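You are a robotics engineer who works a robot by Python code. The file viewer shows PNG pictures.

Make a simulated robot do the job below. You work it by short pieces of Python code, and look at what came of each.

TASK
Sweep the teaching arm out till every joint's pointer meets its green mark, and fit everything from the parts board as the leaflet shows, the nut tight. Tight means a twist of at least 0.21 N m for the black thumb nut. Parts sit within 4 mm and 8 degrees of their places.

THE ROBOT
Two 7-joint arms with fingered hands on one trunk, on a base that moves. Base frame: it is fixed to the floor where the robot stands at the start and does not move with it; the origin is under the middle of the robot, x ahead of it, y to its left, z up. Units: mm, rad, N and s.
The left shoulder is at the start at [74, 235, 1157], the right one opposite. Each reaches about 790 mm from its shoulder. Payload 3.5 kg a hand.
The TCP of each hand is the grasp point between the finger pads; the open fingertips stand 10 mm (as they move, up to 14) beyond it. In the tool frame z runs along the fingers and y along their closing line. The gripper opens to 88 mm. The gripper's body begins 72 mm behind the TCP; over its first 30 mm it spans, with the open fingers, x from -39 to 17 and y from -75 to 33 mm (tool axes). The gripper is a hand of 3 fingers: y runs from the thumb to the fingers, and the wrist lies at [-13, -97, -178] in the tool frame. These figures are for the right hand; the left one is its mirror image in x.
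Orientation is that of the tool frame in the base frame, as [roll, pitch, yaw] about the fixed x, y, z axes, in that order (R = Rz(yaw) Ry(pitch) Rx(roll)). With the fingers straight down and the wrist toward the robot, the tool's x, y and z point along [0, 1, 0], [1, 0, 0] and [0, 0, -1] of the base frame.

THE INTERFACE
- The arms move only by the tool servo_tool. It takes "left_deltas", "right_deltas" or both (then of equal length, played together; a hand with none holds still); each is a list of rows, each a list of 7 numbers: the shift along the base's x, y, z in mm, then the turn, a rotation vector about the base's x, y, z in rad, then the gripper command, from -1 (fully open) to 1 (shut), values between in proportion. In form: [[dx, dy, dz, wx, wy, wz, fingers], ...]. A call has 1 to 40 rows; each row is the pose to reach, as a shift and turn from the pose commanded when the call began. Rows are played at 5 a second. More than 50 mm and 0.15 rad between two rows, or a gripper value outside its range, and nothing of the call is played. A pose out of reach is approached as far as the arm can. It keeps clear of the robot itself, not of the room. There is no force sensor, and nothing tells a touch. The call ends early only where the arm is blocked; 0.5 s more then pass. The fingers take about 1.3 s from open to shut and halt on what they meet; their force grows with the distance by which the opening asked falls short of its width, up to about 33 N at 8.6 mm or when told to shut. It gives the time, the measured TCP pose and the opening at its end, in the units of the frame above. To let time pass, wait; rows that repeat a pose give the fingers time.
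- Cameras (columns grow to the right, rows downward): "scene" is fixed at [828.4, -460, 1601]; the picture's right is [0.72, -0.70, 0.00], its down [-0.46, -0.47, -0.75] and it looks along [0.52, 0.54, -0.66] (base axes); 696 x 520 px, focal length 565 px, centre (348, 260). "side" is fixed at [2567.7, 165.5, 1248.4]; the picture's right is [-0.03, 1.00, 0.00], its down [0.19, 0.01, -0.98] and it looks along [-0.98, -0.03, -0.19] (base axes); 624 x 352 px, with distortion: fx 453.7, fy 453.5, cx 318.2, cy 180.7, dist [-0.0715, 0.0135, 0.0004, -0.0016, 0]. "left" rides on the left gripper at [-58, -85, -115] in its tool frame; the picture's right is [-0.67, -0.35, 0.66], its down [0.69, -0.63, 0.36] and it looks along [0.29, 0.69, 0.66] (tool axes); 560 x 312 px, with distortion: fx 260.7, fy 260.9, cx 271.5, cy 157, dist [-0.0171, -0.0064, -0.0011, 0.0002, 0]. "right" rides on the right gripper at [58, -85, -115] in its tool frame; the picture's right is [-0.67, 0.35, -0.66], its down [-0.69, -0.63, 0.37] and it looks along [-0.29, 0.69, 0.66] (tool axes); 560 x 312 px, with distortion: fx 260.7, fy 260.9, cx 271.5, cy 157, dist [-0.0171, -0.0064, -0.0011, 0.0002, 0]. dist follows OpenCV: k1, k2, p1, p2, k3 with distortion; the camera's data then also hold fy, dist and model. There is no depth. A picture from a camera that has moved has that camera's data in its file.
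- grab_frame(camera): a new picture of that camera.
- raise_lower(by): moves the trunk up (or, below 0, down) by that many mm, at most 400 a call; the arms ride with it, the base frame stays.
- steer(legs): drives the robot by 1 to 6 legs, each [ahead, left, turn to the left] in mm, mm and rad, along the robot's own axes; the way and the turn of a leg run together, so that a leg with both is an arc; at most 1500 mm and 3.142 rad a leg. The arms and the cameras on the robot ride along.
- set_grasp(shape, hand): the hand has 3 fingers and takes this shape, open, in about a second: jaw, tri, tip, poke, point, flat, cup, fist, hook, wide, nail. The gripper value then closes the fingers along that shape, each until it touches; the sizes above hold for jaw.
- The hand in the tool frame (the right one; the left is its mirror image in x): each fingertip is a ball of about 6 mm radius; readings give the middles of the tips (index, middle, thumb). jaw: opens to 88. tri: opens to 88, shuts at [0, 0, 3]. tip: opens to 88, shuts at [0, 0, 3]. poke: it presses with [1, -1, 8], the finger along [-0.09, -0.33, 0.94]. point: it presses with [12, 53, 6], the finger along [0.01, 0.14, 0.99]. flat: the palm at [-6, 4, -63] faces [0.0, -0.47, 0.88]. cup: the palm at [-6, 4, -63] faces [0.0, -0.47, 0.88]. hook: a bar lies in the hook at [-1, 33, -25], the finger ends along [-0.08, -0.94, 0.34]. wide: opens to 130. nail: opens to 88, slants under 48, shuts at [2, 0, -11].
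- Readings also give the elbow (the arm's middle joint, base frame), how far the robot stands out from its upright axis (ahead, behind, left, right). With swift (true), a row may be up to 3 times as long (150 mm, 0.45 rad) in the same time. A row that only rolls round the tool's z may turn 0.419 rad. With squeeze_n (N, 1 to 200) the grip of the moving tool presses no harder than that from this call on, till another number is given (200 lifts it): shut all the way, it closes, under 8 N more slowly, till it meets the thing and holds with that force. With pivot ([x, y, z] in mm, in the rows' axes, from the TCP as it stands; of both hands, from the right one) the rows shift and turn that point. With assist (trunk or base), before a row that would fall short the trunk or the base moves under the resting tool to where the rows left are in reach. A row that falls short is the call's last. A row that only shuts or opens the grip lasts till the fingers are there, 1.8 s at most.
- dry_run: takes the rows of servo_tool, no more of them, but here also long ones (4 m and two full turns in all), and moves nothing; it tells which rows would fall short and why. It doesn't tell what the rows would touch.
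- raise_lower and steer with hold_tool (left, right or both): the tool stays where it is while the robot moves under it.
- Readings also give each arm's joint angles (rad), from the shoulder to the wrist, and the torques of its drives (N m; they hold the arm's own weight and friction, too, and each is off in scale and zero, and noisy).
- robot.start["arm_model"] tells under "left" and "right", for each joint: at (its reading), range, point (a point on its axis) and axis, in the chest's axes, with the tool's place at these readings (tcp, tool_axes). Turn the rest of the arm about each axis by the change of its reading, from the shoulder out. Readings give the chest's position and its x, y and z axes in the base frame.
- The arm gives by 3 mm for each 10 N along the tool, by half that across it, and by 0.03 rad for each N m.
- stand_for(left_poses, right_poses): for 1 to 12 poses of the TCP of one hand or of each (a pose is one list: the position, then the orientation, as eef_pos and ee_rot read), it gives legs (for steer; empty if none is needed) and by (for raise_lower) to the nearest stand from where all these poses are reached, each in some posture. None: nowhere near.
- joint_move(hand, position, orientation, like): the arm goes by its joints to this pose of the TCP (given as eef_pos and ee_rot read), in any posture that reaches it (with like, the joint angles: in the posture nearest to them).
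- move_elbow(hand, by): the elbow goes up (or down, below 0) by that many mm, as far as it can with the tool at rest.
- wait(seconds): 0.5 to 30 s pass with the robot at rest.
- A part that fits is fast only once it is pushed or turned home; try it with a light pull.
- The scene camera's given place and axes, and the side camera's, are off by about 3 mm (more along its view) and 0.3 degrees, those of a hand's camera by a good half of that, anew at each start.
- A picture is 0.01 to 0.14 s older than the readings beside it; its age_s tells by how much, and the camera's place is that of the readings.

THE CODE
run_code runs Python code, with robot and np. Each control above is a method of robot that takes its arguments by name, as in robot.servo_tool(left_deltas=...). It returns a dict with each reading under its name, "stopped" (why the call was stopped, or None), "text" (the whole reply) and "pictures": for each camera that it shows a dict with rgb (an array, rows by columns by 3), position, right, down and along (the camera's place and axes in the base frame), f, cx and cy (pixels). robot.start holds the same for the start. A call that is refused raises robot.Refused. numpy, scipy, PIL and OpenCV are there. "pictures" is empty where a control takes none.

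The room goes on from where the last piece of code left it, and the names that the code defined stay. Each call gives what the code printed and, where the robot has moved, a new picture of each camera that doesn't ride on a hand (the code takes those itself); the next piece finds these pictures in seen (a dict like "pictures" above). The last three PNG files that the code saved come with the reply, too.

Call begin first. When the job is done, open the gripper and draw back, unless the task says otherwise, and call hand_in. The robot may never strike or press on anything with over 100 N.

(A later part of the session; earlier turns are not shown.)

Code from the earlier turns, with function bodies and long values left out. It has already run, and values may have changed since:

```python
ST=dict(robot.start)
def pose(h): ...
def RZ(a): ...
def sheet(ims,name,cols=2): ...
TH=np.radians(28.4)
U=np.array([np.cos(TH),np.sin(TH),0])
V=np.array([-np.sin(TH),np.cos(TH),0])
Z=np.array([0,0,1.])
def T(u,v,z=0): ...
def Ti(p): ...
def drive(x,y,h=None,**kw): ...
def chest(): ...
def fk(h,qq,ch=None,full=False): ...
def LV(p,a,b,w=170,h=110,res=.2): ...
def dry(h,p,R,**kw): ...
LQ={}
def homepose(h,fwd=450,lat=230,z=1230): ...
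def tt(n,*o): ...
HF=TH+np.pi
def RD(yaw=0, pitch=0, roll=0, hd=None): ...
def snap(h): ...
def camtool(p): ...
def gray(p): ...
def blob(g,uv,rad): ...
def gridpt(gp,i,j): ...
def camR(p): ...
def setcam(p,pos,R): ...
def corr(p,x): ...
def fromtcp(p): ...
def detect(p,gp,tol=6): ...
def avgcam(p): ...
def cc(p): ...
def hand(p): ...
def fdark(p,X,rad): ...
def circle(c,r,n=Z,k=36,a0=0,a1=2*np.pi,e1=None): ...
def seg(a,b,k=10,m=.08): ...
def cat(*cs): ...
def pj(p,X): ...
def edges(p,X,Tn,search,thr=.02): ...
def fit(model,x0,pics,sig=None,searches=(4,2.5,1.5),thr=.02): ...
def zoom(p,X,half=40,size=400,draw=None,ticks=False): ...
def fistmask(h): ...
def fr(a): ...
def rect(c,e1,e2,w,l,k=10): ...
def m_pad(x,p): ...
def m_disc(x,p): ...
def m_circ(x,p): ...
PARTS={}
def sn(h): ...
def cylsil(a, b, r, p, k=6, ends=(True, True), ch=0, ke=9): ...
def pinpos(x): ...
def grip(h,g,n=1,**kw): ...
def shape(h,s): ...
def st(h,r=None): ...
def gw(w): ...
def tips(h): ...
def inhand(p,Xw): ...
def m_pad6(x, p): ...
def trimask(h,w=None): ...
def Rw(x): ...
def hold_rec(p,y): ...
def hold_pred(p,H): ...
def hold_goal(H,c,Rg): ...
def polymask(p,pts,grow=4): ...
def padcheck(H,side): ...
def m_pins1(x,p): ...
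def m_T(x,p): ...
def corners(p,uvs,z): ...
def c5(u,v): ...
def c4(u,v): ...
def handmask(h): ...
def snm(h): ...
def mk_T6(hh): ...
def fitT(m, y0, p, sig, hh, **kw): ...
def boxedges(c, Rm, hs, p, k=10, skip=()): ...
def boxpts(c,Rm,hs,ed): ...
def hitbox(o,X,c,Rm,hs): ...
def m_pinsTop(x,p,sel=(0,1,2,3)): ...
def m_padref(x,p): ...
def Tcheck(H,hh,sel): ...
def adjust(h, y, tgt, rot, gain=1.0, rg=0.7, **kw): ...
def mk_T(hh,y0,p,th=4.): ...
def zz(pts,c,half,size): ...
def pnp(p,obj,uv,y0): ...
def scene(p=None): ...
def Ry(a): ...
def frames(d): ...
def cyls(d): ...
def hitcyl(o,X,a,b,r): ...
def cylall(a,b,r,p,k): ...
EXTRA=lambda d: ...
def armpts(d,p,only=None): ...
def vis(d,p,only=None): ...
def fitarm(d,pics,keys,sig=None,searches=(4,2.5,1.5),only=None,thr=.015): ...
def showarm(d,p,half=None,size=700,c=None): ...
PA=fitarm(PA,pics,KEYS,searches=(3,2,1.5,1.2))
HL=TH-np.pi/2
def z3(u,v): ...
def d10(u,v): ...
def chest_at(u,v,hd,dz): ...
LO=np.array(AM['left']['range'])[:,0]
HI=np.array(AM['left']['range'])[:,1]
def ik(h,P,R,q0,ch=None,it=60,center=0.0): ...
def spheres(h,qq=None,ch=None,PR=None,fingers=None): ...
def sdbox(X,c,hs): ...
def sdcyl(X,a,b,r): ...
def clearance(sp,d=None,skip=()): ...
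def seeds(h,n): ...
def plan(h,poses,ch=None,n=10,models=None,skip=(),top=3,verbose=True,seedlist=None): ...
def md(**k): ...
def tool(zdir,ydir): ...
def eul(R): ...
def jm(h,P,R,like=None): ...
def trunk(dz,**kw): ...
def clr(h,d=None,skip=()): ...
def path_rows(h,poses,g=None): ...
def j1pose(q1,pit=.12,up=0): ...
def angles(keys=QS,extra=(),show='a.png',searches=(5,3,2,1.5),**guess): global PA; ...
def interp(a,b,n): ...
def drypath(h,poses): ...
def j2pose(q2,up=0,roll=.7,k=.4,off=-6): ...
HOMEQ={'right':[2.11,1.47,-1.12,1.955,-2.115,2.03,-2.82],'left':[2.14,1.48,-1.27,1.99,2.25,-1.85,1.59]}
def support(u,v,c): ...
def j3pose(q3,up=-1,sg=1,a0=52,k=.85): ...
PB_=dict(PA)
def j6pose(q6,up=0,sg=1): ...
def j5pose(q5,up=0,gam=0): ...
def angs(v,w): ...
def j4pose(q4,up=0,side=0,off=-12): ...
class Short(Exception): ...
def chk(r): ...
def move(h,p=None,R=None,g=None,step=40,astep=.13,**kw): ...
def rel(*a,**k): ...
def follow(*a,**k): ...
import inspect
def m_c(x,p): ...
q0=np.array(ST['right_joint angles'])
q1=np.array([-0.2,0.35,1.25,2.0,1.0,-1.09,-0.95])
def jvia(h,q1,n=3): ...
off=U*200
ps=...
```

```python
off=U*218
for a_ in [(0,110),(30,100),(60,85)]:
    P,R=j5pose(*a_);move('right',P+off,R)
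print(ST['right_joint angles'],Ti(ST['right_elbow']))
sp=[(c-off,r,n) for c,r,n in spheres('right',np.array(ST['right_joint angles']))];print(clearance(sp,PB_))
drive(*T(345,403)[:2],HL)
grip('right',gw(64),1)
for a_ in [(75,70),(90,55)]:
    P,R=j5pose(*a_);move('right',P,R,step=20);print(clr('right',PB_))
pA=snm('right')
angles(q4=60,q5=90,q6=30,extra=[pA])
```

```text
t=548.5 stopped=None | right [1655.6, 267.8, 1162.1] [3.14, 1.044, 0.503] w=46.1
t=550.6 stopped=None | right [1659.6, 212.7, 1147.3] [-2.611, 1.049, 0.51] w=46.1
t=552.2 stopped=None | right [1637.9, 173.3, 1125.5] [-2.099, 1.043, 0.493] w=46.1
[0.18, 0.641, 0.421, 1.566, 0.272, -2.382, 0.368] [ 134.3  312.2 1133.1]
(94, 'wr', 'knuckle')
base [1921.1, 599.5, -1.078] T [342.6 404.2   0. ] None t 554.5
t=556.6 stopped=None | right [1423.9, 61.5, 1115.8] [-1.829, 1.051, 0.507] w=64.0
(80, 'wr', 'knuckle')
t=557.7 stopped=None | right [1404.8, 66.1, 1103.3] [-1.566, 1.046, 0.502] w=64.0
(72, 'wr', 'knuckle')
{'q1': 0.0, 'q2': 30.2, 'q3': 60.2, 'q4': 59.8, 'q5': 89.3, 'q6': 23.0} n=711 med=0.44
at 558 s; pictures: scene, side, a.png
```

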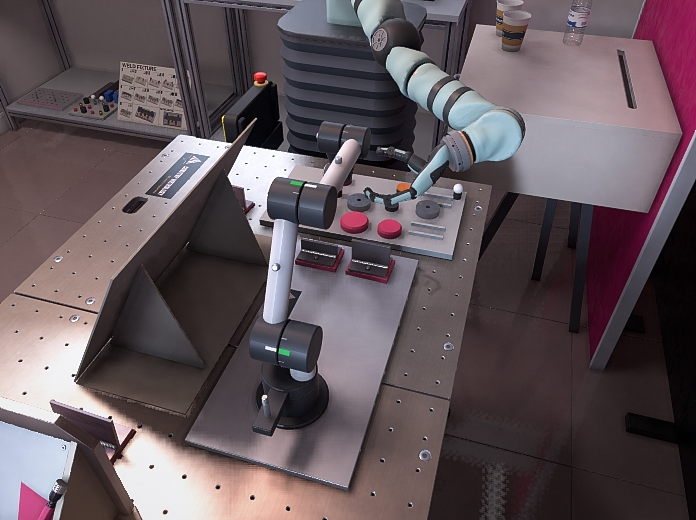

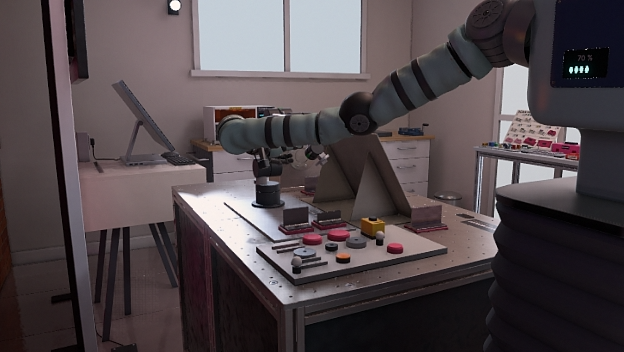

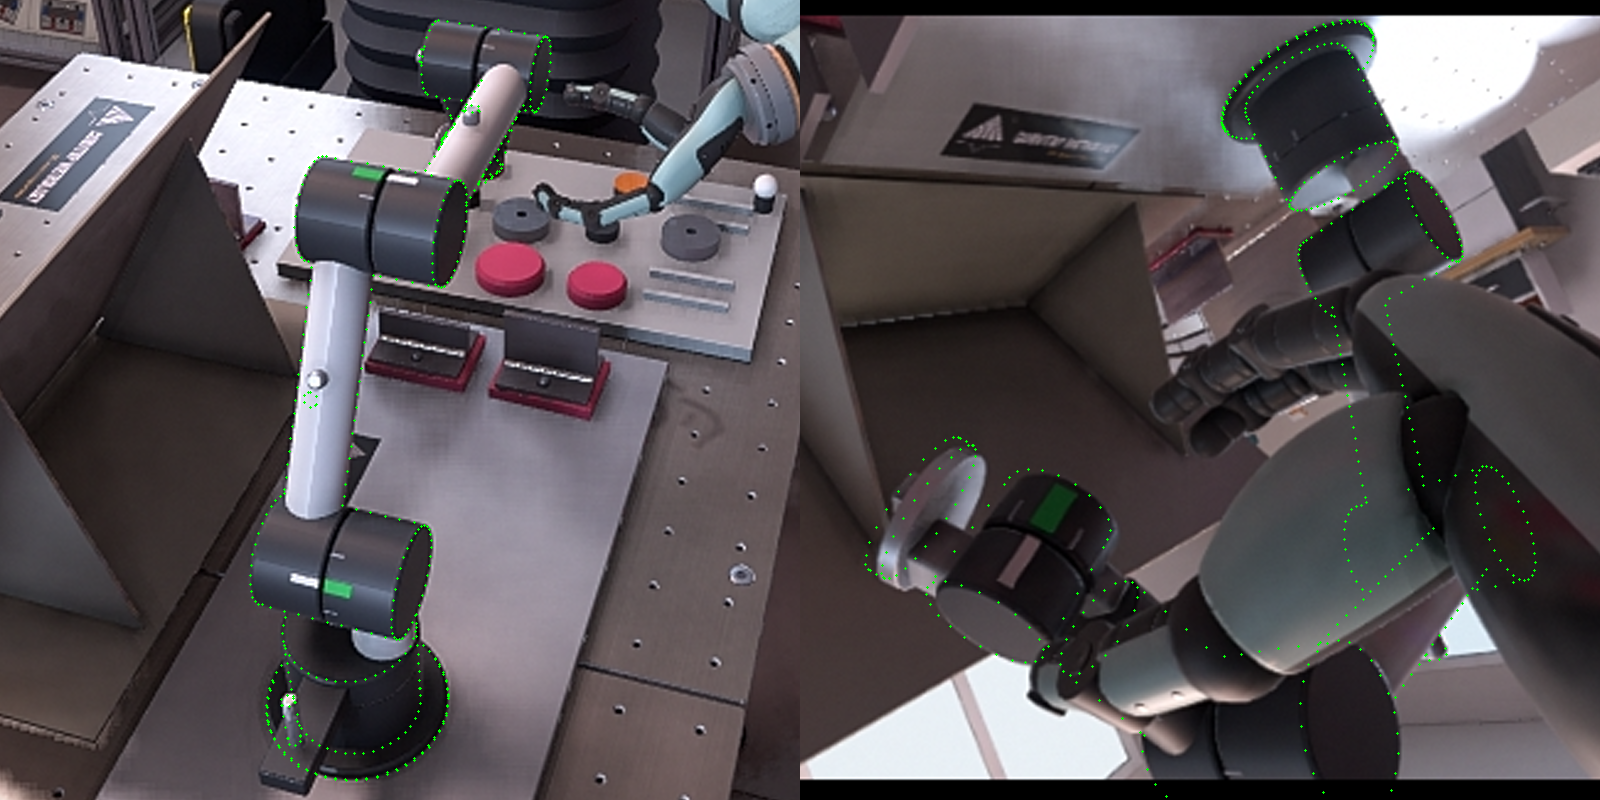

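```python
P,R=j5pose(90,20);move('right',P,R,step=12)
P,R=j5pose(90,0);move('right',P,R,step=8)
grip('right',1,1,squeeze_n=24);st('right')
pC=snm('right')
follow('right',j5pose,90,60,6)
pD=snm('right')
f=frames(PB_)
zoom.gamma=.7
sheet([zoom(pC,f['J6'],110,800),zoom(pD,f['J6'],110,800)],'b.png',2)
angles(q4=60,q5=60,q6=30,extra=[pD],show=None)
```

```text
t=558.7 stopped=None | right [1387.8, 97.1, 1105.3] [-1.577, 1.044, 0.498] w=64.0
t=559.5 stopped=None | right [1377.6, 114.1, 1103.9] [-1.577, 1.044, 0.498] w=64.0
right T [-366.7  235.7 1103.4] rpy [-1.574, 1.043, 0.503] w 32.3 stop None
at 60.0 dev(T) [ 0.3  0.6 -0.5] rot [0.001, -0.001, 0.002] w 32.2 tq [3.43, 13.48, 3.97, 5.47, -0.39, -0.68, -0.02] None clr (133, 'coupT', 'knuckle')
{'q1': 0.1, 'q2': 30.3, 'q3': 59.9, 'q4': 58.8, 'q5': 70.5, 'q6': 21.6} n=658 med=0.43
at 564 s; pictures: scene, side, b.png
```

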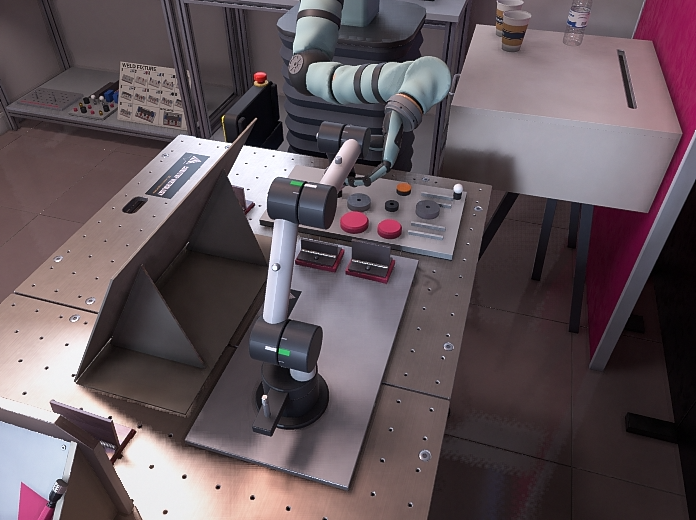

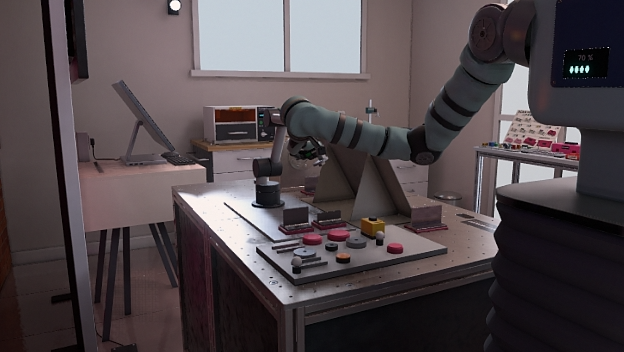

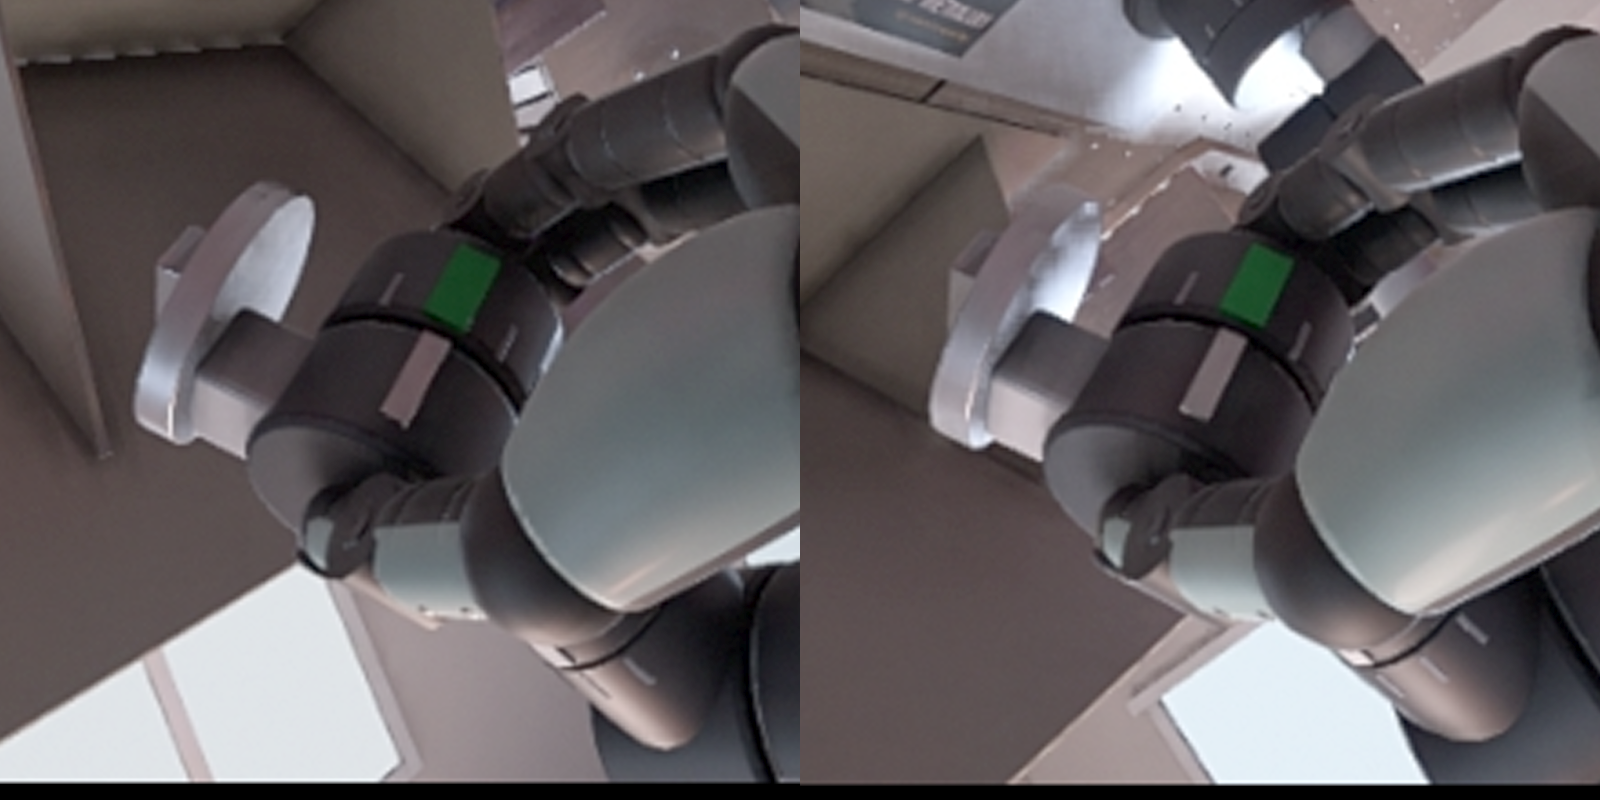

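```python
print(drypath('right',[j5pose(30),j5pose(-5)]))
follow('right',j5pose,60,30,6)
pC=snm('right')
follow('right',j5pose,30,-2,6)
pD=snm('right')
sheet([zoom(pC,f['J6'],110,800),zoom(pD,f['J6'],110,800)],'b.png',2)
angles(q4=60,q5=0,q6=30,extra=[pD],show=None)
```

```text
every row is in reach
at 30.0 dev(T) [-0.  -1.2 -0.6] rot [0.002, -0.004, 0.004] w 32.2 tq [-0.83, 10.52, 5.36, 4.89, -0.31, -0.4, 0.01] None clr (133, 'leaflet', 'arm')
at -2.0 dev(T) [ 0.3  0.4 -1.1] rot [-0.005, -0.002, 0.001] w 32.0 tq [-4.12, 8.77, 6.75, 3.79, -0.18, 0.24, 0.04] None clr (76, 'leaflet', 'wrist')
{'q1': 0.4, 'q2': 30.9, 'q3': 59.5, 'q4': 56.5, 'q5': 2.1, 'q6': 44.3} n=725 med=0.50
at 567 s; pictures: scene, side, b.png
```

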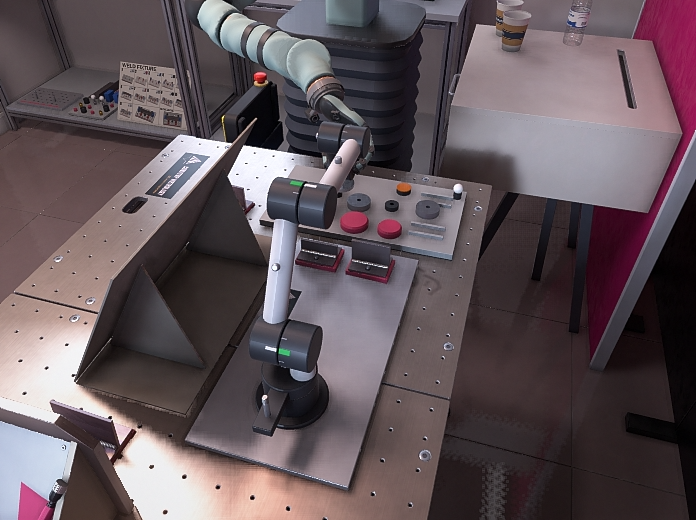

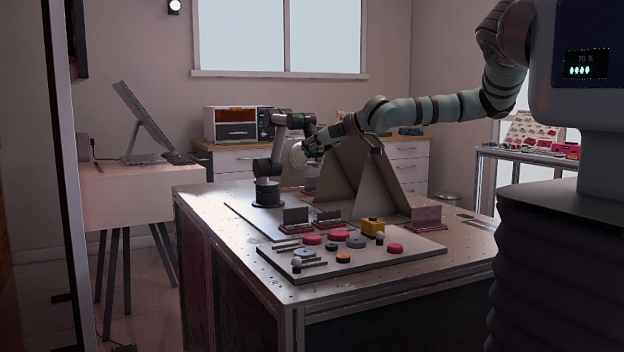

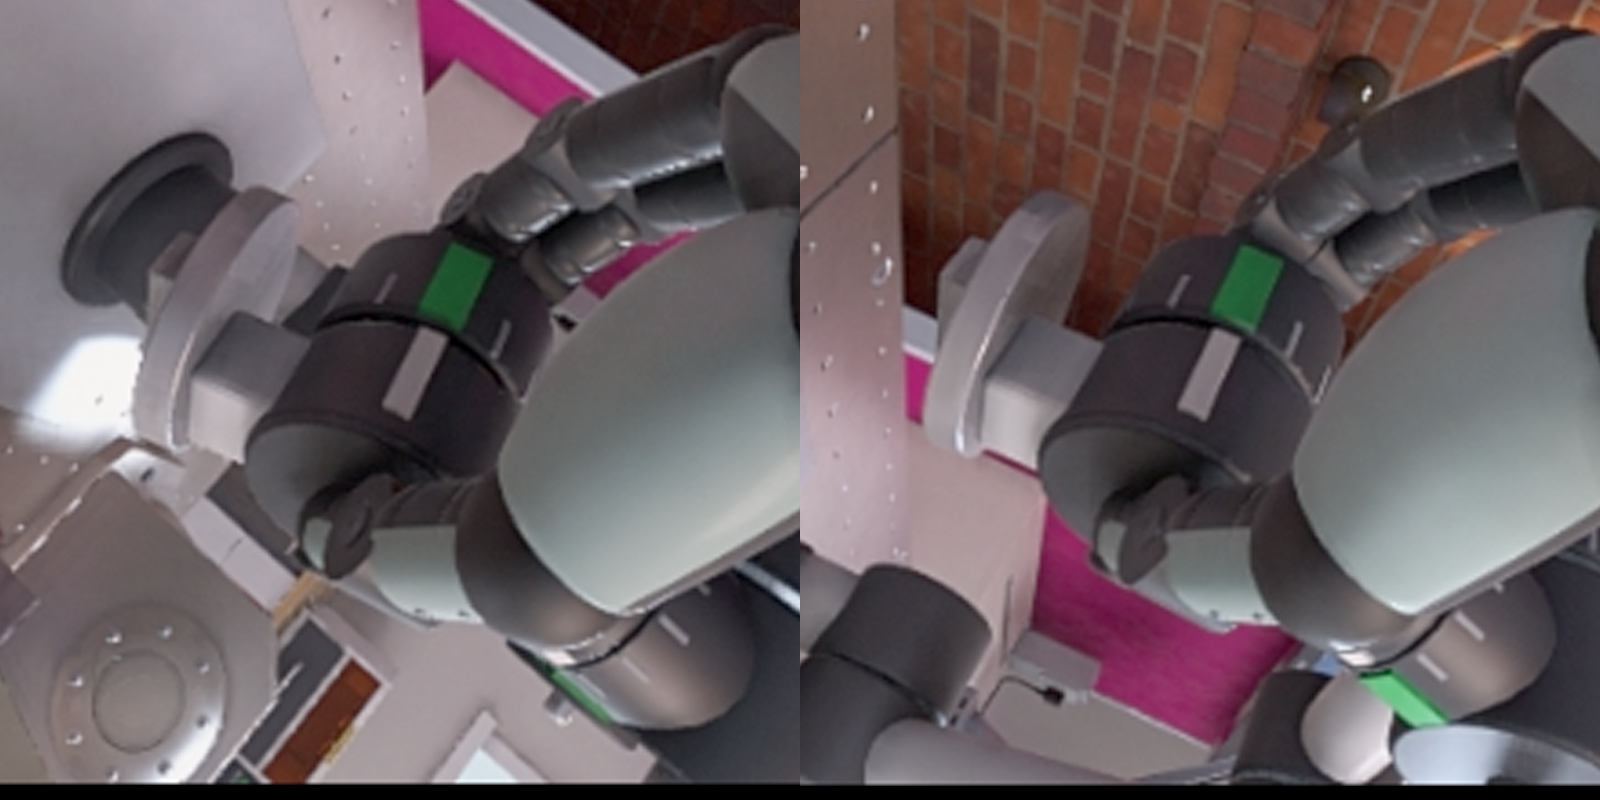

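```python
grip('right',gw(64),2)
pA=snm('right')
P,R=j5pose(-2,35);move('right',P,R,step=12)
pB=snm('right')
shape('right','fist')
pC=snm('right')
sheet([zoom(pA,f['J6'],130,800),zoom(pC,f['J6'],130,800)],'b.png',2)
```

```text
t=570.1 stopped=None | right [1403.8, 134.6, 1124.3] [3.111, 1.049, 0.506] w=62.3
at 572 s; pictures: scene, side, b.png
```

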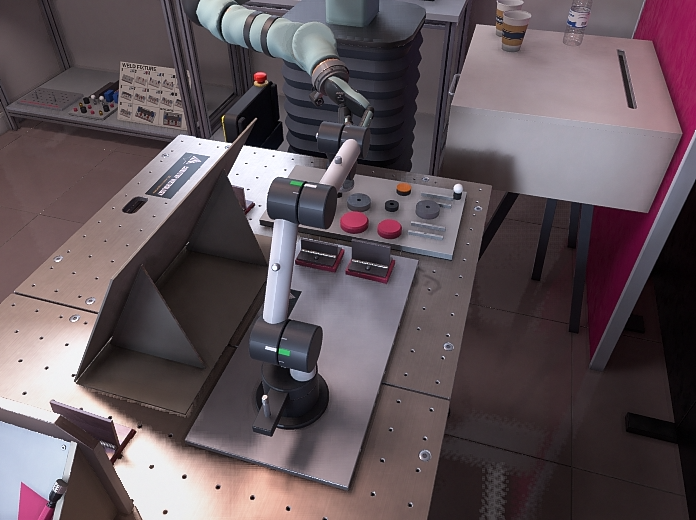

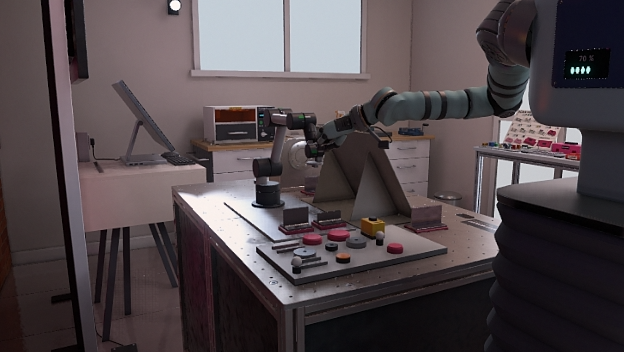

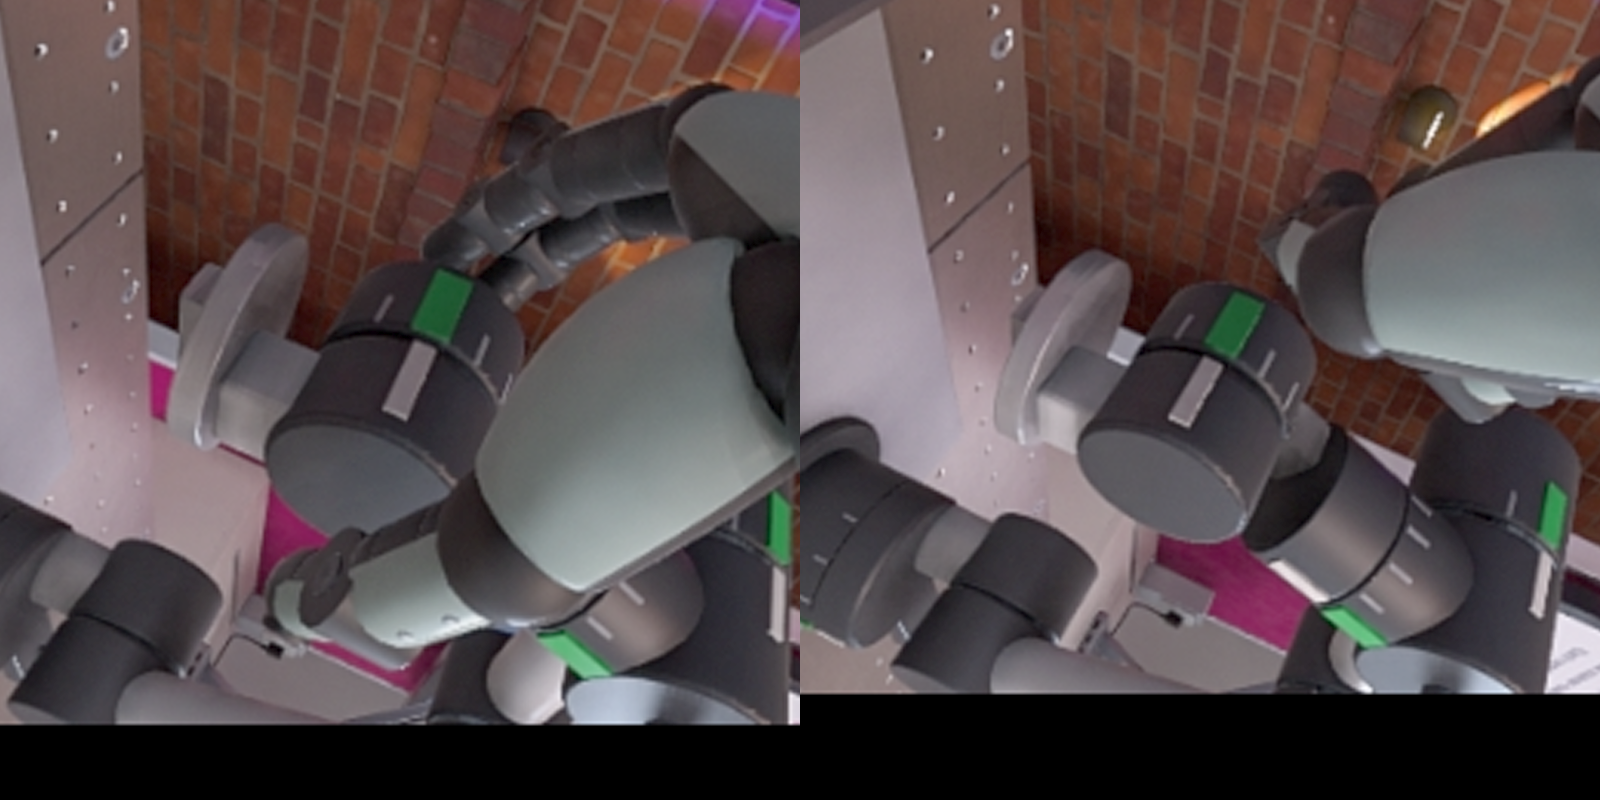

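```python
PB_.update(q5=0,q6=30,q4=60,q1=.3)
PA.update(q1=.3,q2=30,q3=60,q4=60,q5=0,q6=30)
rel('right',(60,0,50),step=20)
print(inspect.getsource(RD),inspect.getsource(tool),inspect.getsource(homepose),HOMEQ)
post=T(-754,218.5,0)
def topR(az):  # az: direction (deg, in the table frame) in which the wrist lies from the TCP
    a=np.radians(az);return tool(-Z,-(U*np.cos(a)+V*np.sin(a)))
for h,ch,nm in [('left',chest_at(-1420,420,HL,200),'N200'),('left',chest_at(-1420,420,HL,100),'N100'),('right',chest_at(-875,1076,TH,200),'L')]:
    print(nm)
    for az in range(30,331,30):
        r=plan(h,[(post+Z*1030,topR(az)),(post+Z*975,topR(az))],ch,n=5,models=[PB_]*2,skip=['post'],verbose=False)
        print('  ',az,[(round(x[0],2),x[1],np.round(x[2],1).tolist()) for x in r[:1]])
```

```text
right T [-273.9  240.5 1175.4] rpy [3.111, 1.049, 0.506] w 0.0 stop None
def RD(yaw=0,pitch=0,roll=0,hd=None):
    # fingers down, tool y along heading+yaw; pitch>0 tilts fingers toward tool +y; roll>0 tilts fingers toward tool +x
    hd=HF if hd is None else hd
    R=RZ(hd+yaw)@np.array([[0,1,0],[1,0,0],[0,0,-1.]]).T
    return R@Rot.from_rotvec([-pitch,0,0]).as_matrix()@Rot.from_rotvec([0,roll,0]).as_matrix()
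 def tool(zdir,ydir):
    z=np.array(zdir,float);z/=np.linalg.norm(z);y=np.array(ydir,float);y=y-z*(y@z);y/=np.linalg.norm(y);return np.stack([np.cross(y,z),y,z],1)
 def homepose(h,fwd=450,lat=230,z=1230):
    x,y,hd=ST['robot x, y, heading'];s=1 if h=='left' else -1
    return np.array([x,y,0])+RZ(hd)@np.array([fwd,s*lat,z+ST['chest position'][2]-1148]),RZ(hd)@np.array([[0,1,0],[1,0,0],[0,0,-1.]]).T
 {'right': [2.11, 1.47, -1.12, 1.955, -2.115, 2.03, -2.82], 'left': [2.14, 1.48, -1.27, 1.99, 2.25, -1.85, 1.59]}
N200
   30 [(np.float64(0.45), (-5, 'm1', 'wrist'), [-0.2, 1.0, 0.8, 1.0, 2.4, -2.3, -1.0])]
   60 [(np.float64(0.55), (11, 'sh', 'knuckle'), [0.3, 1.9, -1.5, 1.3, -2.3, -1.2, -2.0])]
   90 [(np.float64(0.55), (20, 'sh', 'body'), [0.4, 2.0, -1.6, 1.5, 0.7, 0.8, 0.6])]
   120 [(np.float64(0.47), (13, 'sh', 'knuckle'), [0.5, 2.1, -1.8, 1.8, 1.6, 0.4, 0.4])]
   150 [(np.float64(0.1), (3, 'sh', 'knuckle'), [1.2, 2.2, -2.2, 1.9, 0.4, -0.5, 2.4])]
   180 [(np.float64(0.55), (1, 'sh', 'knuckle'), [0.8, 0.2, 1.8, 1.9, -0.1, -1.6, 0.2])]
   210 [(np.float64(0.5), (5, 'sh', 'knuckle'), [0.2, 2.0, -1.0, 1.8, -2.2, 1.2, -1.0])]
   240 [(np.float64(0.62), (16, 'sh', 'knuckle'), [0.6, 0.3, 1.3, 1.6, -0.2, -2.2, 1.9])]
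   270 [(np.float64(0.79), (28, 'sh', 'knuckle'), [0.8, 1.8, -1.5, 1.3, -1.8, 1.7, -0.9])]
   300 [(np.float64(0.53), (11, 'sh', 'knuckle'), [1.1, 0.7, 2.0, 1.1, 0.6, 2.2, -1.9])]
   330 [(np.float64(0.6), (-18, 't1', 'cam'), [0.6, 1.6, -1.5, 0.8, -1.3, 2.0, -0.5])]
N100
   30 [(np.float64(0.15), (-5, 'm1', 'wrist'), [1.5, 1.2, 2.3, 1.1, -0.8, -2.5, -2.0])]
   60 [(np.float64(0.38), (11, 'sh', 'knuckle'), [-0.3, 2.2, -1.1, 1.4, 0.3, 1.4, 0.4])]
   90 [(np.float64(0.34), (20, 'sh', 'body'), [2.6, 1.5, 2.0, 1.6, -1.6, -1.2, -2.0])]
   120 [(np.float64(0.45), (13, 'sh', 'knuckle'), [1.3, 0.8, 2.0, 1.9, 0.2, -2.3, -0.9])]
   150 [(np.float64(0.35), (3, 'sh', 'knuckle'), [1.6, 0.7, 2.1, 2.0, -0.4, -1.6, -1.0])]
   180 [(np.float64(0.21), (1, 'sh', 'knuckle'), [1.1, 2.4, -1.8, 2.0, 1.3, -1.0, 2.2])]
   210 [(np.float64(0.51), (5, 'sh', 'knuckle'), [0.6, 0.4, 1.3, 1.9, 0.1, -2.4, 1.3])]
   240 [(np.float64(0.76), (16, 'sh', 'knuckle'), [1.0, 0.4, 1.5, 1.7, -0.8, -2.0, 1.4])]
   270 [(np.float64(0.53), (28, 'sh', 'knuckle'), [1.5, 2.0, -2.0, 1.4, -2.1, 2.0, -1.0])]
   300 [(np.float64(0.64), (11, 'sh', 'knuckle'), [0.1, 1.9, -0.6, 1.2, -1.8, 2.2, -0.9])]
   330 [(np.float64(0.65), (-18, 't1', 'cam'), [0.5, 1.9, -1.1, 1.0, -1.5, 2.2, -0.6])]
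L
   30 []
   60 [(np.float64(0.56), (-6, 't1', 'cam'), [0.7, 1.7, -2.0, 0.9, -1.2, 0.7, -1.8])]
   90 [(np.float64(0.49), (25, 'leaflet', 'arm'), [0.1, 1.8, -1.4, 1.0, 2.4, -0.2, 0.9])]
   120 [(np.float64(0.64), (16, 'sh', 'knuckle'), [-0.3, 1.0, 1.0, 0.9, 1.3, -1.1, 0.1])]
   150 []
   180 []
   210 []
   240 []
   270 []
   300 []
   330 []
at 573 s; pictures: scene, side
```

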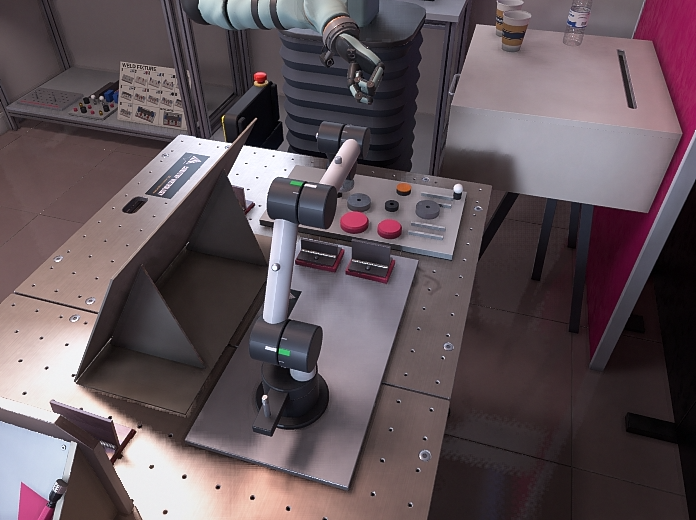

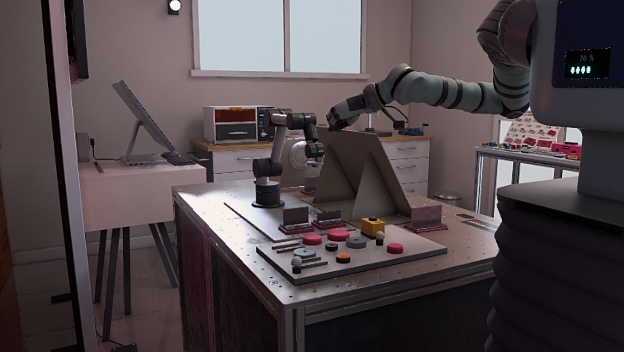

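```python
rel('right',(20,0,120),step=30)
drive(*T(600,405)[:2],HL)
P,R=homepose('right');print(Ti(P),ST['right_joint angles'],ST['left_joint angles'])
q0=np.array(ST['right_joint angles'])
res=plan('right',[(P,R)],None,n=14,top=6)
```

```text
right T [-263.   238.7 1240.8] rpy [3.115, 1.044, 0.519] w 0.0 stop None
!! right hand out of reach, approached as far as the arm can: row 3 (row 3: joint 1, 4 at its end (1 is at the shoulder); short by 7.0 mm and 0.0 rad)
Traceback (most recent call last):
  File "code115", line 2, in <module>
    rel('right',(20,0,120),step=30)
    ~~~^^^^^^^^^^^^^^^^^^^^^^^^^^^^
  File "code88", line 12, in rel
    def rel(*a,**k): return chk(_rel(*a,**k))
                            ~~~^^^^^^^^^^^^^^
  File "code88", line 5, in chk
    if bad or r['stopped']: raise Short(str(r['stopped'])+' '+' '.join(bad))
                            ^^^^^^^^^^^^^^^^^^^^^^^^^^^^^^^^^^^^^^^^^^^^^^^^
Short: None right hand out of reach, approached as far as the arm can: row 3 (row 3: joint 1, 4 at its end (1 is at the shoulder); short by 7.0 mm and 0.0 rad)
at 574 s; pictures: scene, side
```

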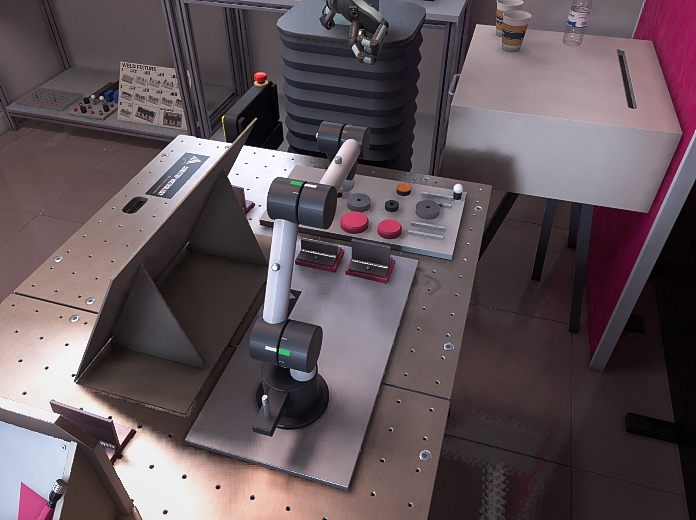

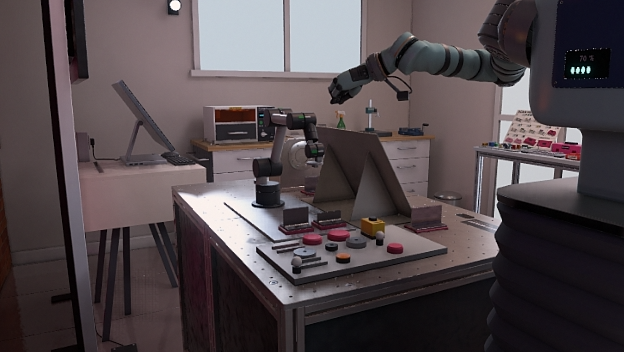

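```python
drive(*T(620,410)[:2],HL);drive(*T(720,560)[:2],HL)
P,R=homepose('right');print(Ti(P),ST['right_joint angles'],ST['left_joint angles'])
q0=np.array(ST['right_joint angles'])
res=plan('right',[(P,R)],None,n=14,top=6,seedlist=[q0]+list(seeds('right',12)))
def jpath(h,q1,n=6):
    q0=np.array(ST[h+'_joint angles'])
    for t in np.linspace(0,1,n+1):
        q=q0+(np.array(q1)-q0)*t;P,R,pts,_=fk(h,q,None,True);print('  tcp',Ti(P).round(),'elb',Ti(pts[3]).round(),clearance(spheres(h,q),PB_))
best=min(res,key=lambda r:abs(r[2]-q0).sum());print(best[2].round(2));jpath('right',best[2])
```

```text
base [2161.0, 740.1, -1.073] T [620.5 413.8   0. ] None t 576.6
base [2184.0, 911.8, -1.07] T [722.4 553.9   0. ] None t 578.7
[ 494.7  102.7 1441.2] [-1.166, 0.852, 1.025, 2.51, 0.724, -1.105, 0.204] [2.1, 1.457, -1.381, 1.929, 2.271, -1.794, 1.513]
  margin 0.52 (578, 'table', 'arm') [1.46, 1.13, -0.59, 1.8, 2.2, -2.34, 1.74] -> [1.46, 1.13, -0.59, 1.8, 2.2, -2.34, 1.74] elbowT [ 287.  315. 1442.]
  margin 0.33 (659, 'table', 'arm') [2.39, 1.35, -1.91, 1.82, -1.76, 1.41, -2.67] -> [2.39, 1.35, -1.91, 1.82, -1.76, 1.41, -2.67] elbowT [ 293.  413. 1582.]
  margin 0.26 (645, 'table', 'arm') [2.04, 1.37, -1.43, 1.82, -2.0, 1.67, -2.74] -> [2.04, 1.37, -1.43, 1.82, -2.0, 1.67, -2.74] elbowT [ 277.  384. 1538.]
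  margin 0.11 (661, 'table', 'arm') [2.54, -0.29, 2.11, 1.81, -1.14, -1.65, -0.48] -> [2.54, -0.29, 2.11, 1.81, -1.14, -1.65, -0.48] elbowT [ 696.  378. 1552.]
  margin 0.08 (634, 'table', 'arm') [-0.81, 2.49, 1.31, 1.63, 2.25, -1.48, 1.22] -> [-0.81, 2.49, 1.31, 1.63, 2.25, -1.48, 1.22] elbowT [ 305.  419. 1559.]
  margin 0.06 (651, 'table', 'arm') [1.87, -0.34, 1.2, 1.81, 0.86, 2.63, 1.18] -> [1.87, -0.34, 1.2, 1.81, 0.86, 2.63, 1.18] elbowT [ 668.  289. 1420.]
[-0.8  2.5  1.3  1.6  2.2 -1.5  1.2]
  tcp [ 119.  396. 1244.] elb [ 284.  787. 1319.] (403, 'table', 'knuckle')
  tcp [ 121.  330. 1255.] elb [ 231.  729. 1350.] (418, 'table', 'knuckle')
  tcp [ 146.  261. 1282.] elb [ 199.  661. 1387.] (455, 'table', 'knuckle')
  tcp [ 196.  196. 1320.] elb [ 191.  590. 1431.] (511, 'table', 'knuckle')
  tcp [ 274.  143. 1364.] elb [ 208.  523. 1476.] (579, 'table', 'arm')
  tcp [ 375.  109. 1406.] elb [ 247.  464. 1521.] (619, 'table', 'arm')
  tcp [ 495.  103. 1441.] elb [ 305.  419. 1559.] (634, 'table', 'arm')
at 579 s; pictures: scene, side
```

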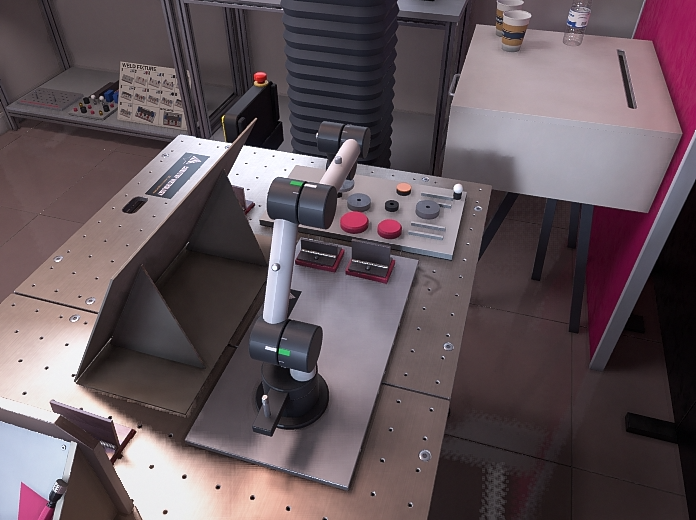

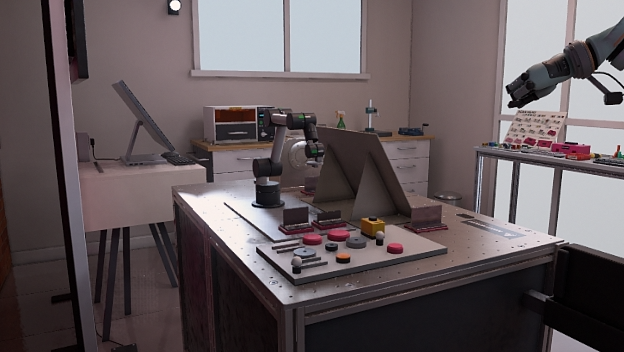

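```python
jpath('right',res[0][2])
try: jm('right',P,R,like=res[0][2])
except robot.Refused as e:
    print(e);jvia('right',res[0][2],3)
drive(*T(720,540)[:2],HF)
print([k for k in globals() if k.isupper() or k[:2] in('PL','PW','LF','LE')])
```

```text
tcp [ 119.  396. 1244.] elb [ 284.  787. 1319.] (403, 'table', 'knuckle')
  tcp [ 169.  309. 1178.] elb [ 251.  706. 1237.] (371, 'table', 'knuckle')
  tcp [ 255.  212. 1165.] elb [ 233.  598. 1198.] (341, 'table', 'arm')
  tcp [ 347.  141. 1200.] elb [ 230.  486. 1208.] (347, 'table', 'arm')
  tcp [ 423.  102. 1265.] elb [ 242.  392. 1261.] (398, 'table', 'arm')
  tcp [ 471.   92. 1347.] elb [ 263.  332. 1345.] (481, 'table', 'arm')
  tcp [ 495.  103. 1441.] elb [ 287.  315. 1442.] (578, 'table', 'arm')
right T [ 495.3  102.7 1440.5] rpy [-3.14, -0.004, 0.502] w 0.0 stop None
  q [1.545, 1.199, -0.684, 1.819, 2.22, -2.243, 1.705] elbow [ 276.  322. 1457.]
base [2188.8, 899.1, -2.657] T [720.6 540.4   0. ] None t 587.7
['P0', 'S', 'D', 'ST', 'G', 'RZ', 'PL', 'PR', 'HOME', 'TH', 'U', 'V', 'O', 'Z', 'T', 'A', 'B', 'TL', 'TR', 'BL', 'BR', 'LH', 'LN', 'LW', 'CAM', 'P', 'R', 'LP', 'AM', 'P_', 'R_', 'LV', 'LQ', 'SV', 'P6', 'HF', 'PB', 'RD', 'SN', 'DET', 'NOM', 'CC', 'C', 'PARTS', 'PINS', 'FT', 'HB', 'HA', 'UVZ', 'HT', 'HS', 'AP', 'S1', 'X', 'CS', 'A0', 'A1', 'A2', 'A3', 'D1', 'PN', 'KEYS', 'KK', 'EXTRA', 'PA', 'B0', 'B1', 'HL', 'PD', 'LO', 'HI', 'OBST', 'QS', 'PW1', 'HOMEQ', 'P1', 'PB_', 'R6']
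at 588 s; pictures: scene, side
```

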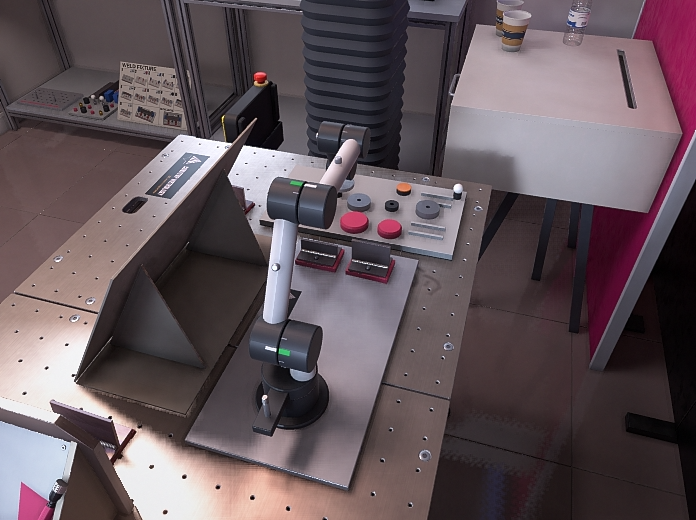

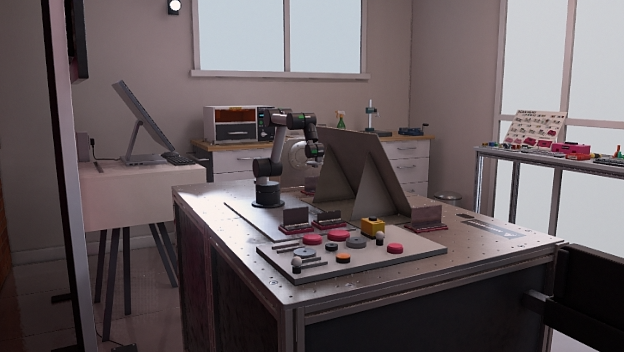

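```python
print({k:type(v) for k,v in LQ.items()})
ims=[]
for k,p in LQ.items():
    ims.append(LV(p,*k,w=150,h=110,res=.25) if isinstance(k,tuple) else LV(p,209,150,420,300,.7))
sheet(ims,'a.png',3)
```

```text
{(125, 70): <class 'dict'>, (125, 160): <class 'dict'>, (170, 245): <class 'dict'>, (290, 250): <class 'dict'>, (170, 235): <class 'dict'>, (55, 245): <class 'dict'>, (50, 160): <class 'dict'>, (50, 70): <class 'dict'>}
at 588 s; pictures: a.png
```

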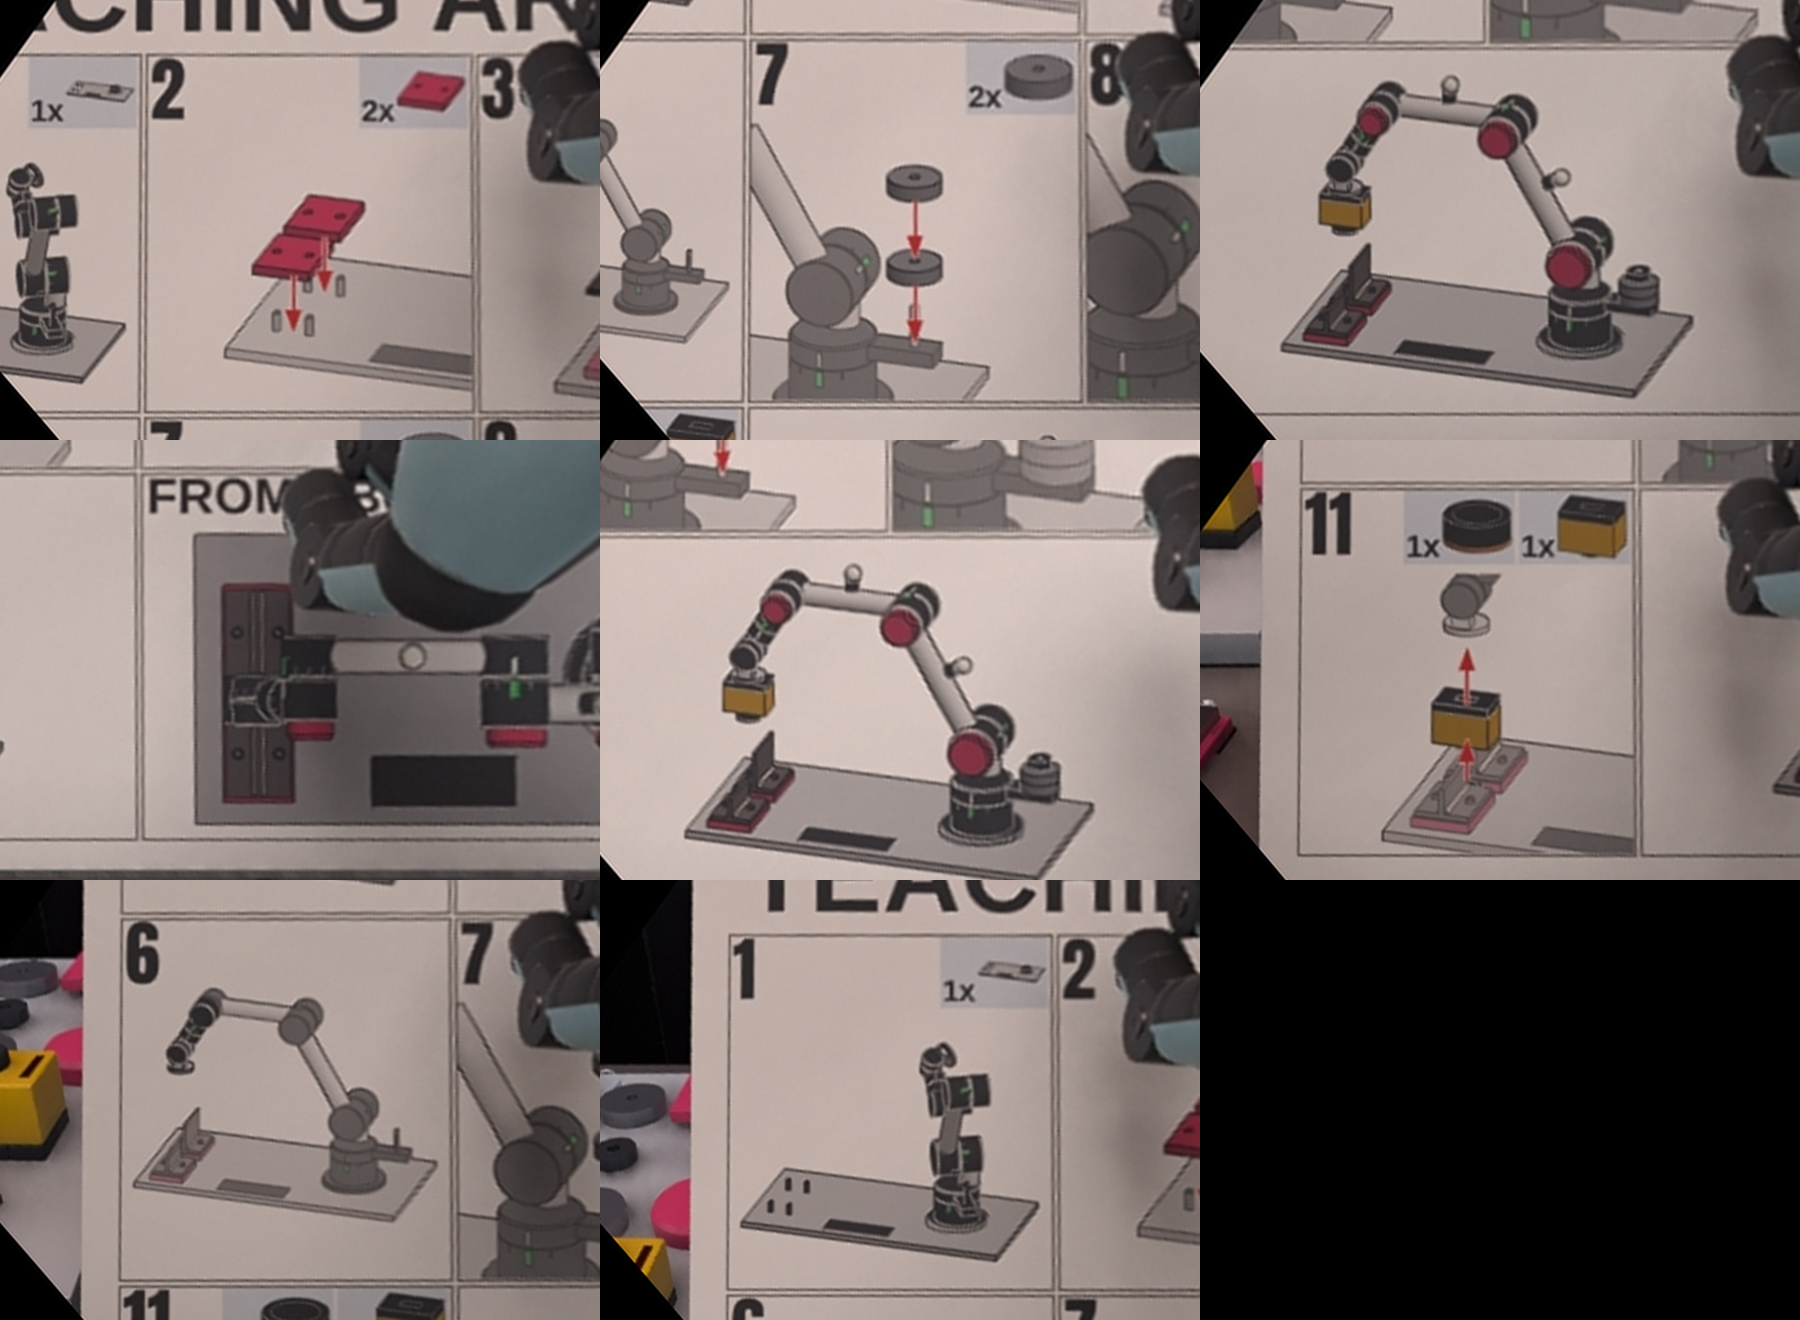

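```python
drive(*T(700,410)[:2],HF);drive(*T(300,407)[:2],HF)
print(ST['left_joint angles'],Ti(pose('left')[0]))
for dz in (200,100,30):
    print(dz)
    for nm in ('w1','w2','nut'):
        c=T(*PARTS[nm][:2],907)
        plan('left',[(c+Z*200,topR(20)),(c+Z*80,topR(20)),(c,topR(20))],chest_at(300,407,HF,dz),models=[PB_]*3,skip=['board'],seedlist=[np.array(ST['left_joint angles'])])
```

```text
base [2232.7, 773.3, -2.647] T [699.3 408.9   0. ] None t 589.9
base [1877.6, 582.5, -2.64] T [296.2 409.9   0. ] None t 593.1
[2.11, 1.456, -1.381, 1.92, 2.283, -1.806, 1.513] [-119.7  174.2 1459.9]
200
  margin 0.42 (62, 'table', 'knuckle') [1.58, 0.97, -1.56, 2.1, 1.4, -1.76, 2.49] -> [1.12, 0.71, -1.58, 1.7, 0.84, -1.53, 2.41] elbowT [ -30.   15. 1374.]
  margin 0.28 (62, 'table', 'knuckle') [1.38, 1.45, -1.49, 2.24, 1.19, -1.45, 2.12] -> [0.96, 1.1, -1.53, 1.83, 0.64, -1.23, 2.22] elbowT [  76.  -88. 1387.]
  margin 0.32 (62, 'table', 'knuckle') [1.47, 1.21, -1.52, 2.19, 1.29, -1.64, 2.32] -> [1.04, 0.91, -1.55, 1.79, 0.74, -1.41, 2.31] elbowT [  17.  -43. 1375.]
100
  margin 0.38 (62, 'table', 'knuckle') [1.86, 1.07, -1.57, 2.13, 1.68, -1.77, 2.41] -> [1.37, 0.85, -1.63, 1.95, 1.11, -1.66, 2.5] elbowT [ -12.   13. 1352.]
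  margin 0.24 (62, 'table', 'knuckle') [1.62, 1.56, -1.43, 2.27, 1.54, -1.56, 2.0] -> [1.16, 1.29, -1.53, 2.09, 0.88, -1.35, 2.2] elbowT [  98.  -90. 1335.]
  margin 0.29 (62, 'table', 'knuckle') [1.74, 1.31, -1.5, 2.22, 1.61, -1.7, 2.24] -> [1.26, 1.07, -1.57, 2.04, 1.0, -1.54, 2.36] elbowT [  35.  -46. 1340.]
30
  margin 0.38 (62, 'table', 'knuckle') [2.02, 1.12, -1.54, 2.09, 1.88, -1.81, 2.33] -> [1.56, 0.94, -1.64, 2.07, 1.31, -1.7, 2.51] elbowT [   6.   13. 1322.]
  margin 0.24 (62, 'table', 'knuckle') [1.79, 1.6, -1.38, 2.22, 1.79, -1.67, 1.93] -> [1.31, 1.4, -1.51, 2.21, 1.09, -1.42, 2.15] elbowT [ 109.  -87. 1289.]
  margin 0.29 (62, 'table', 'knuckle') [1.91, 1.35, -1.46, 2.17, 1.83, -1.78, 2.16] -> [1.43, 1.17, -1.56, 2.16, 1.2, -1.6, 2.34] elbowT [  49.  -44. 1303.]
at 593 s; pictures: scene, side
```

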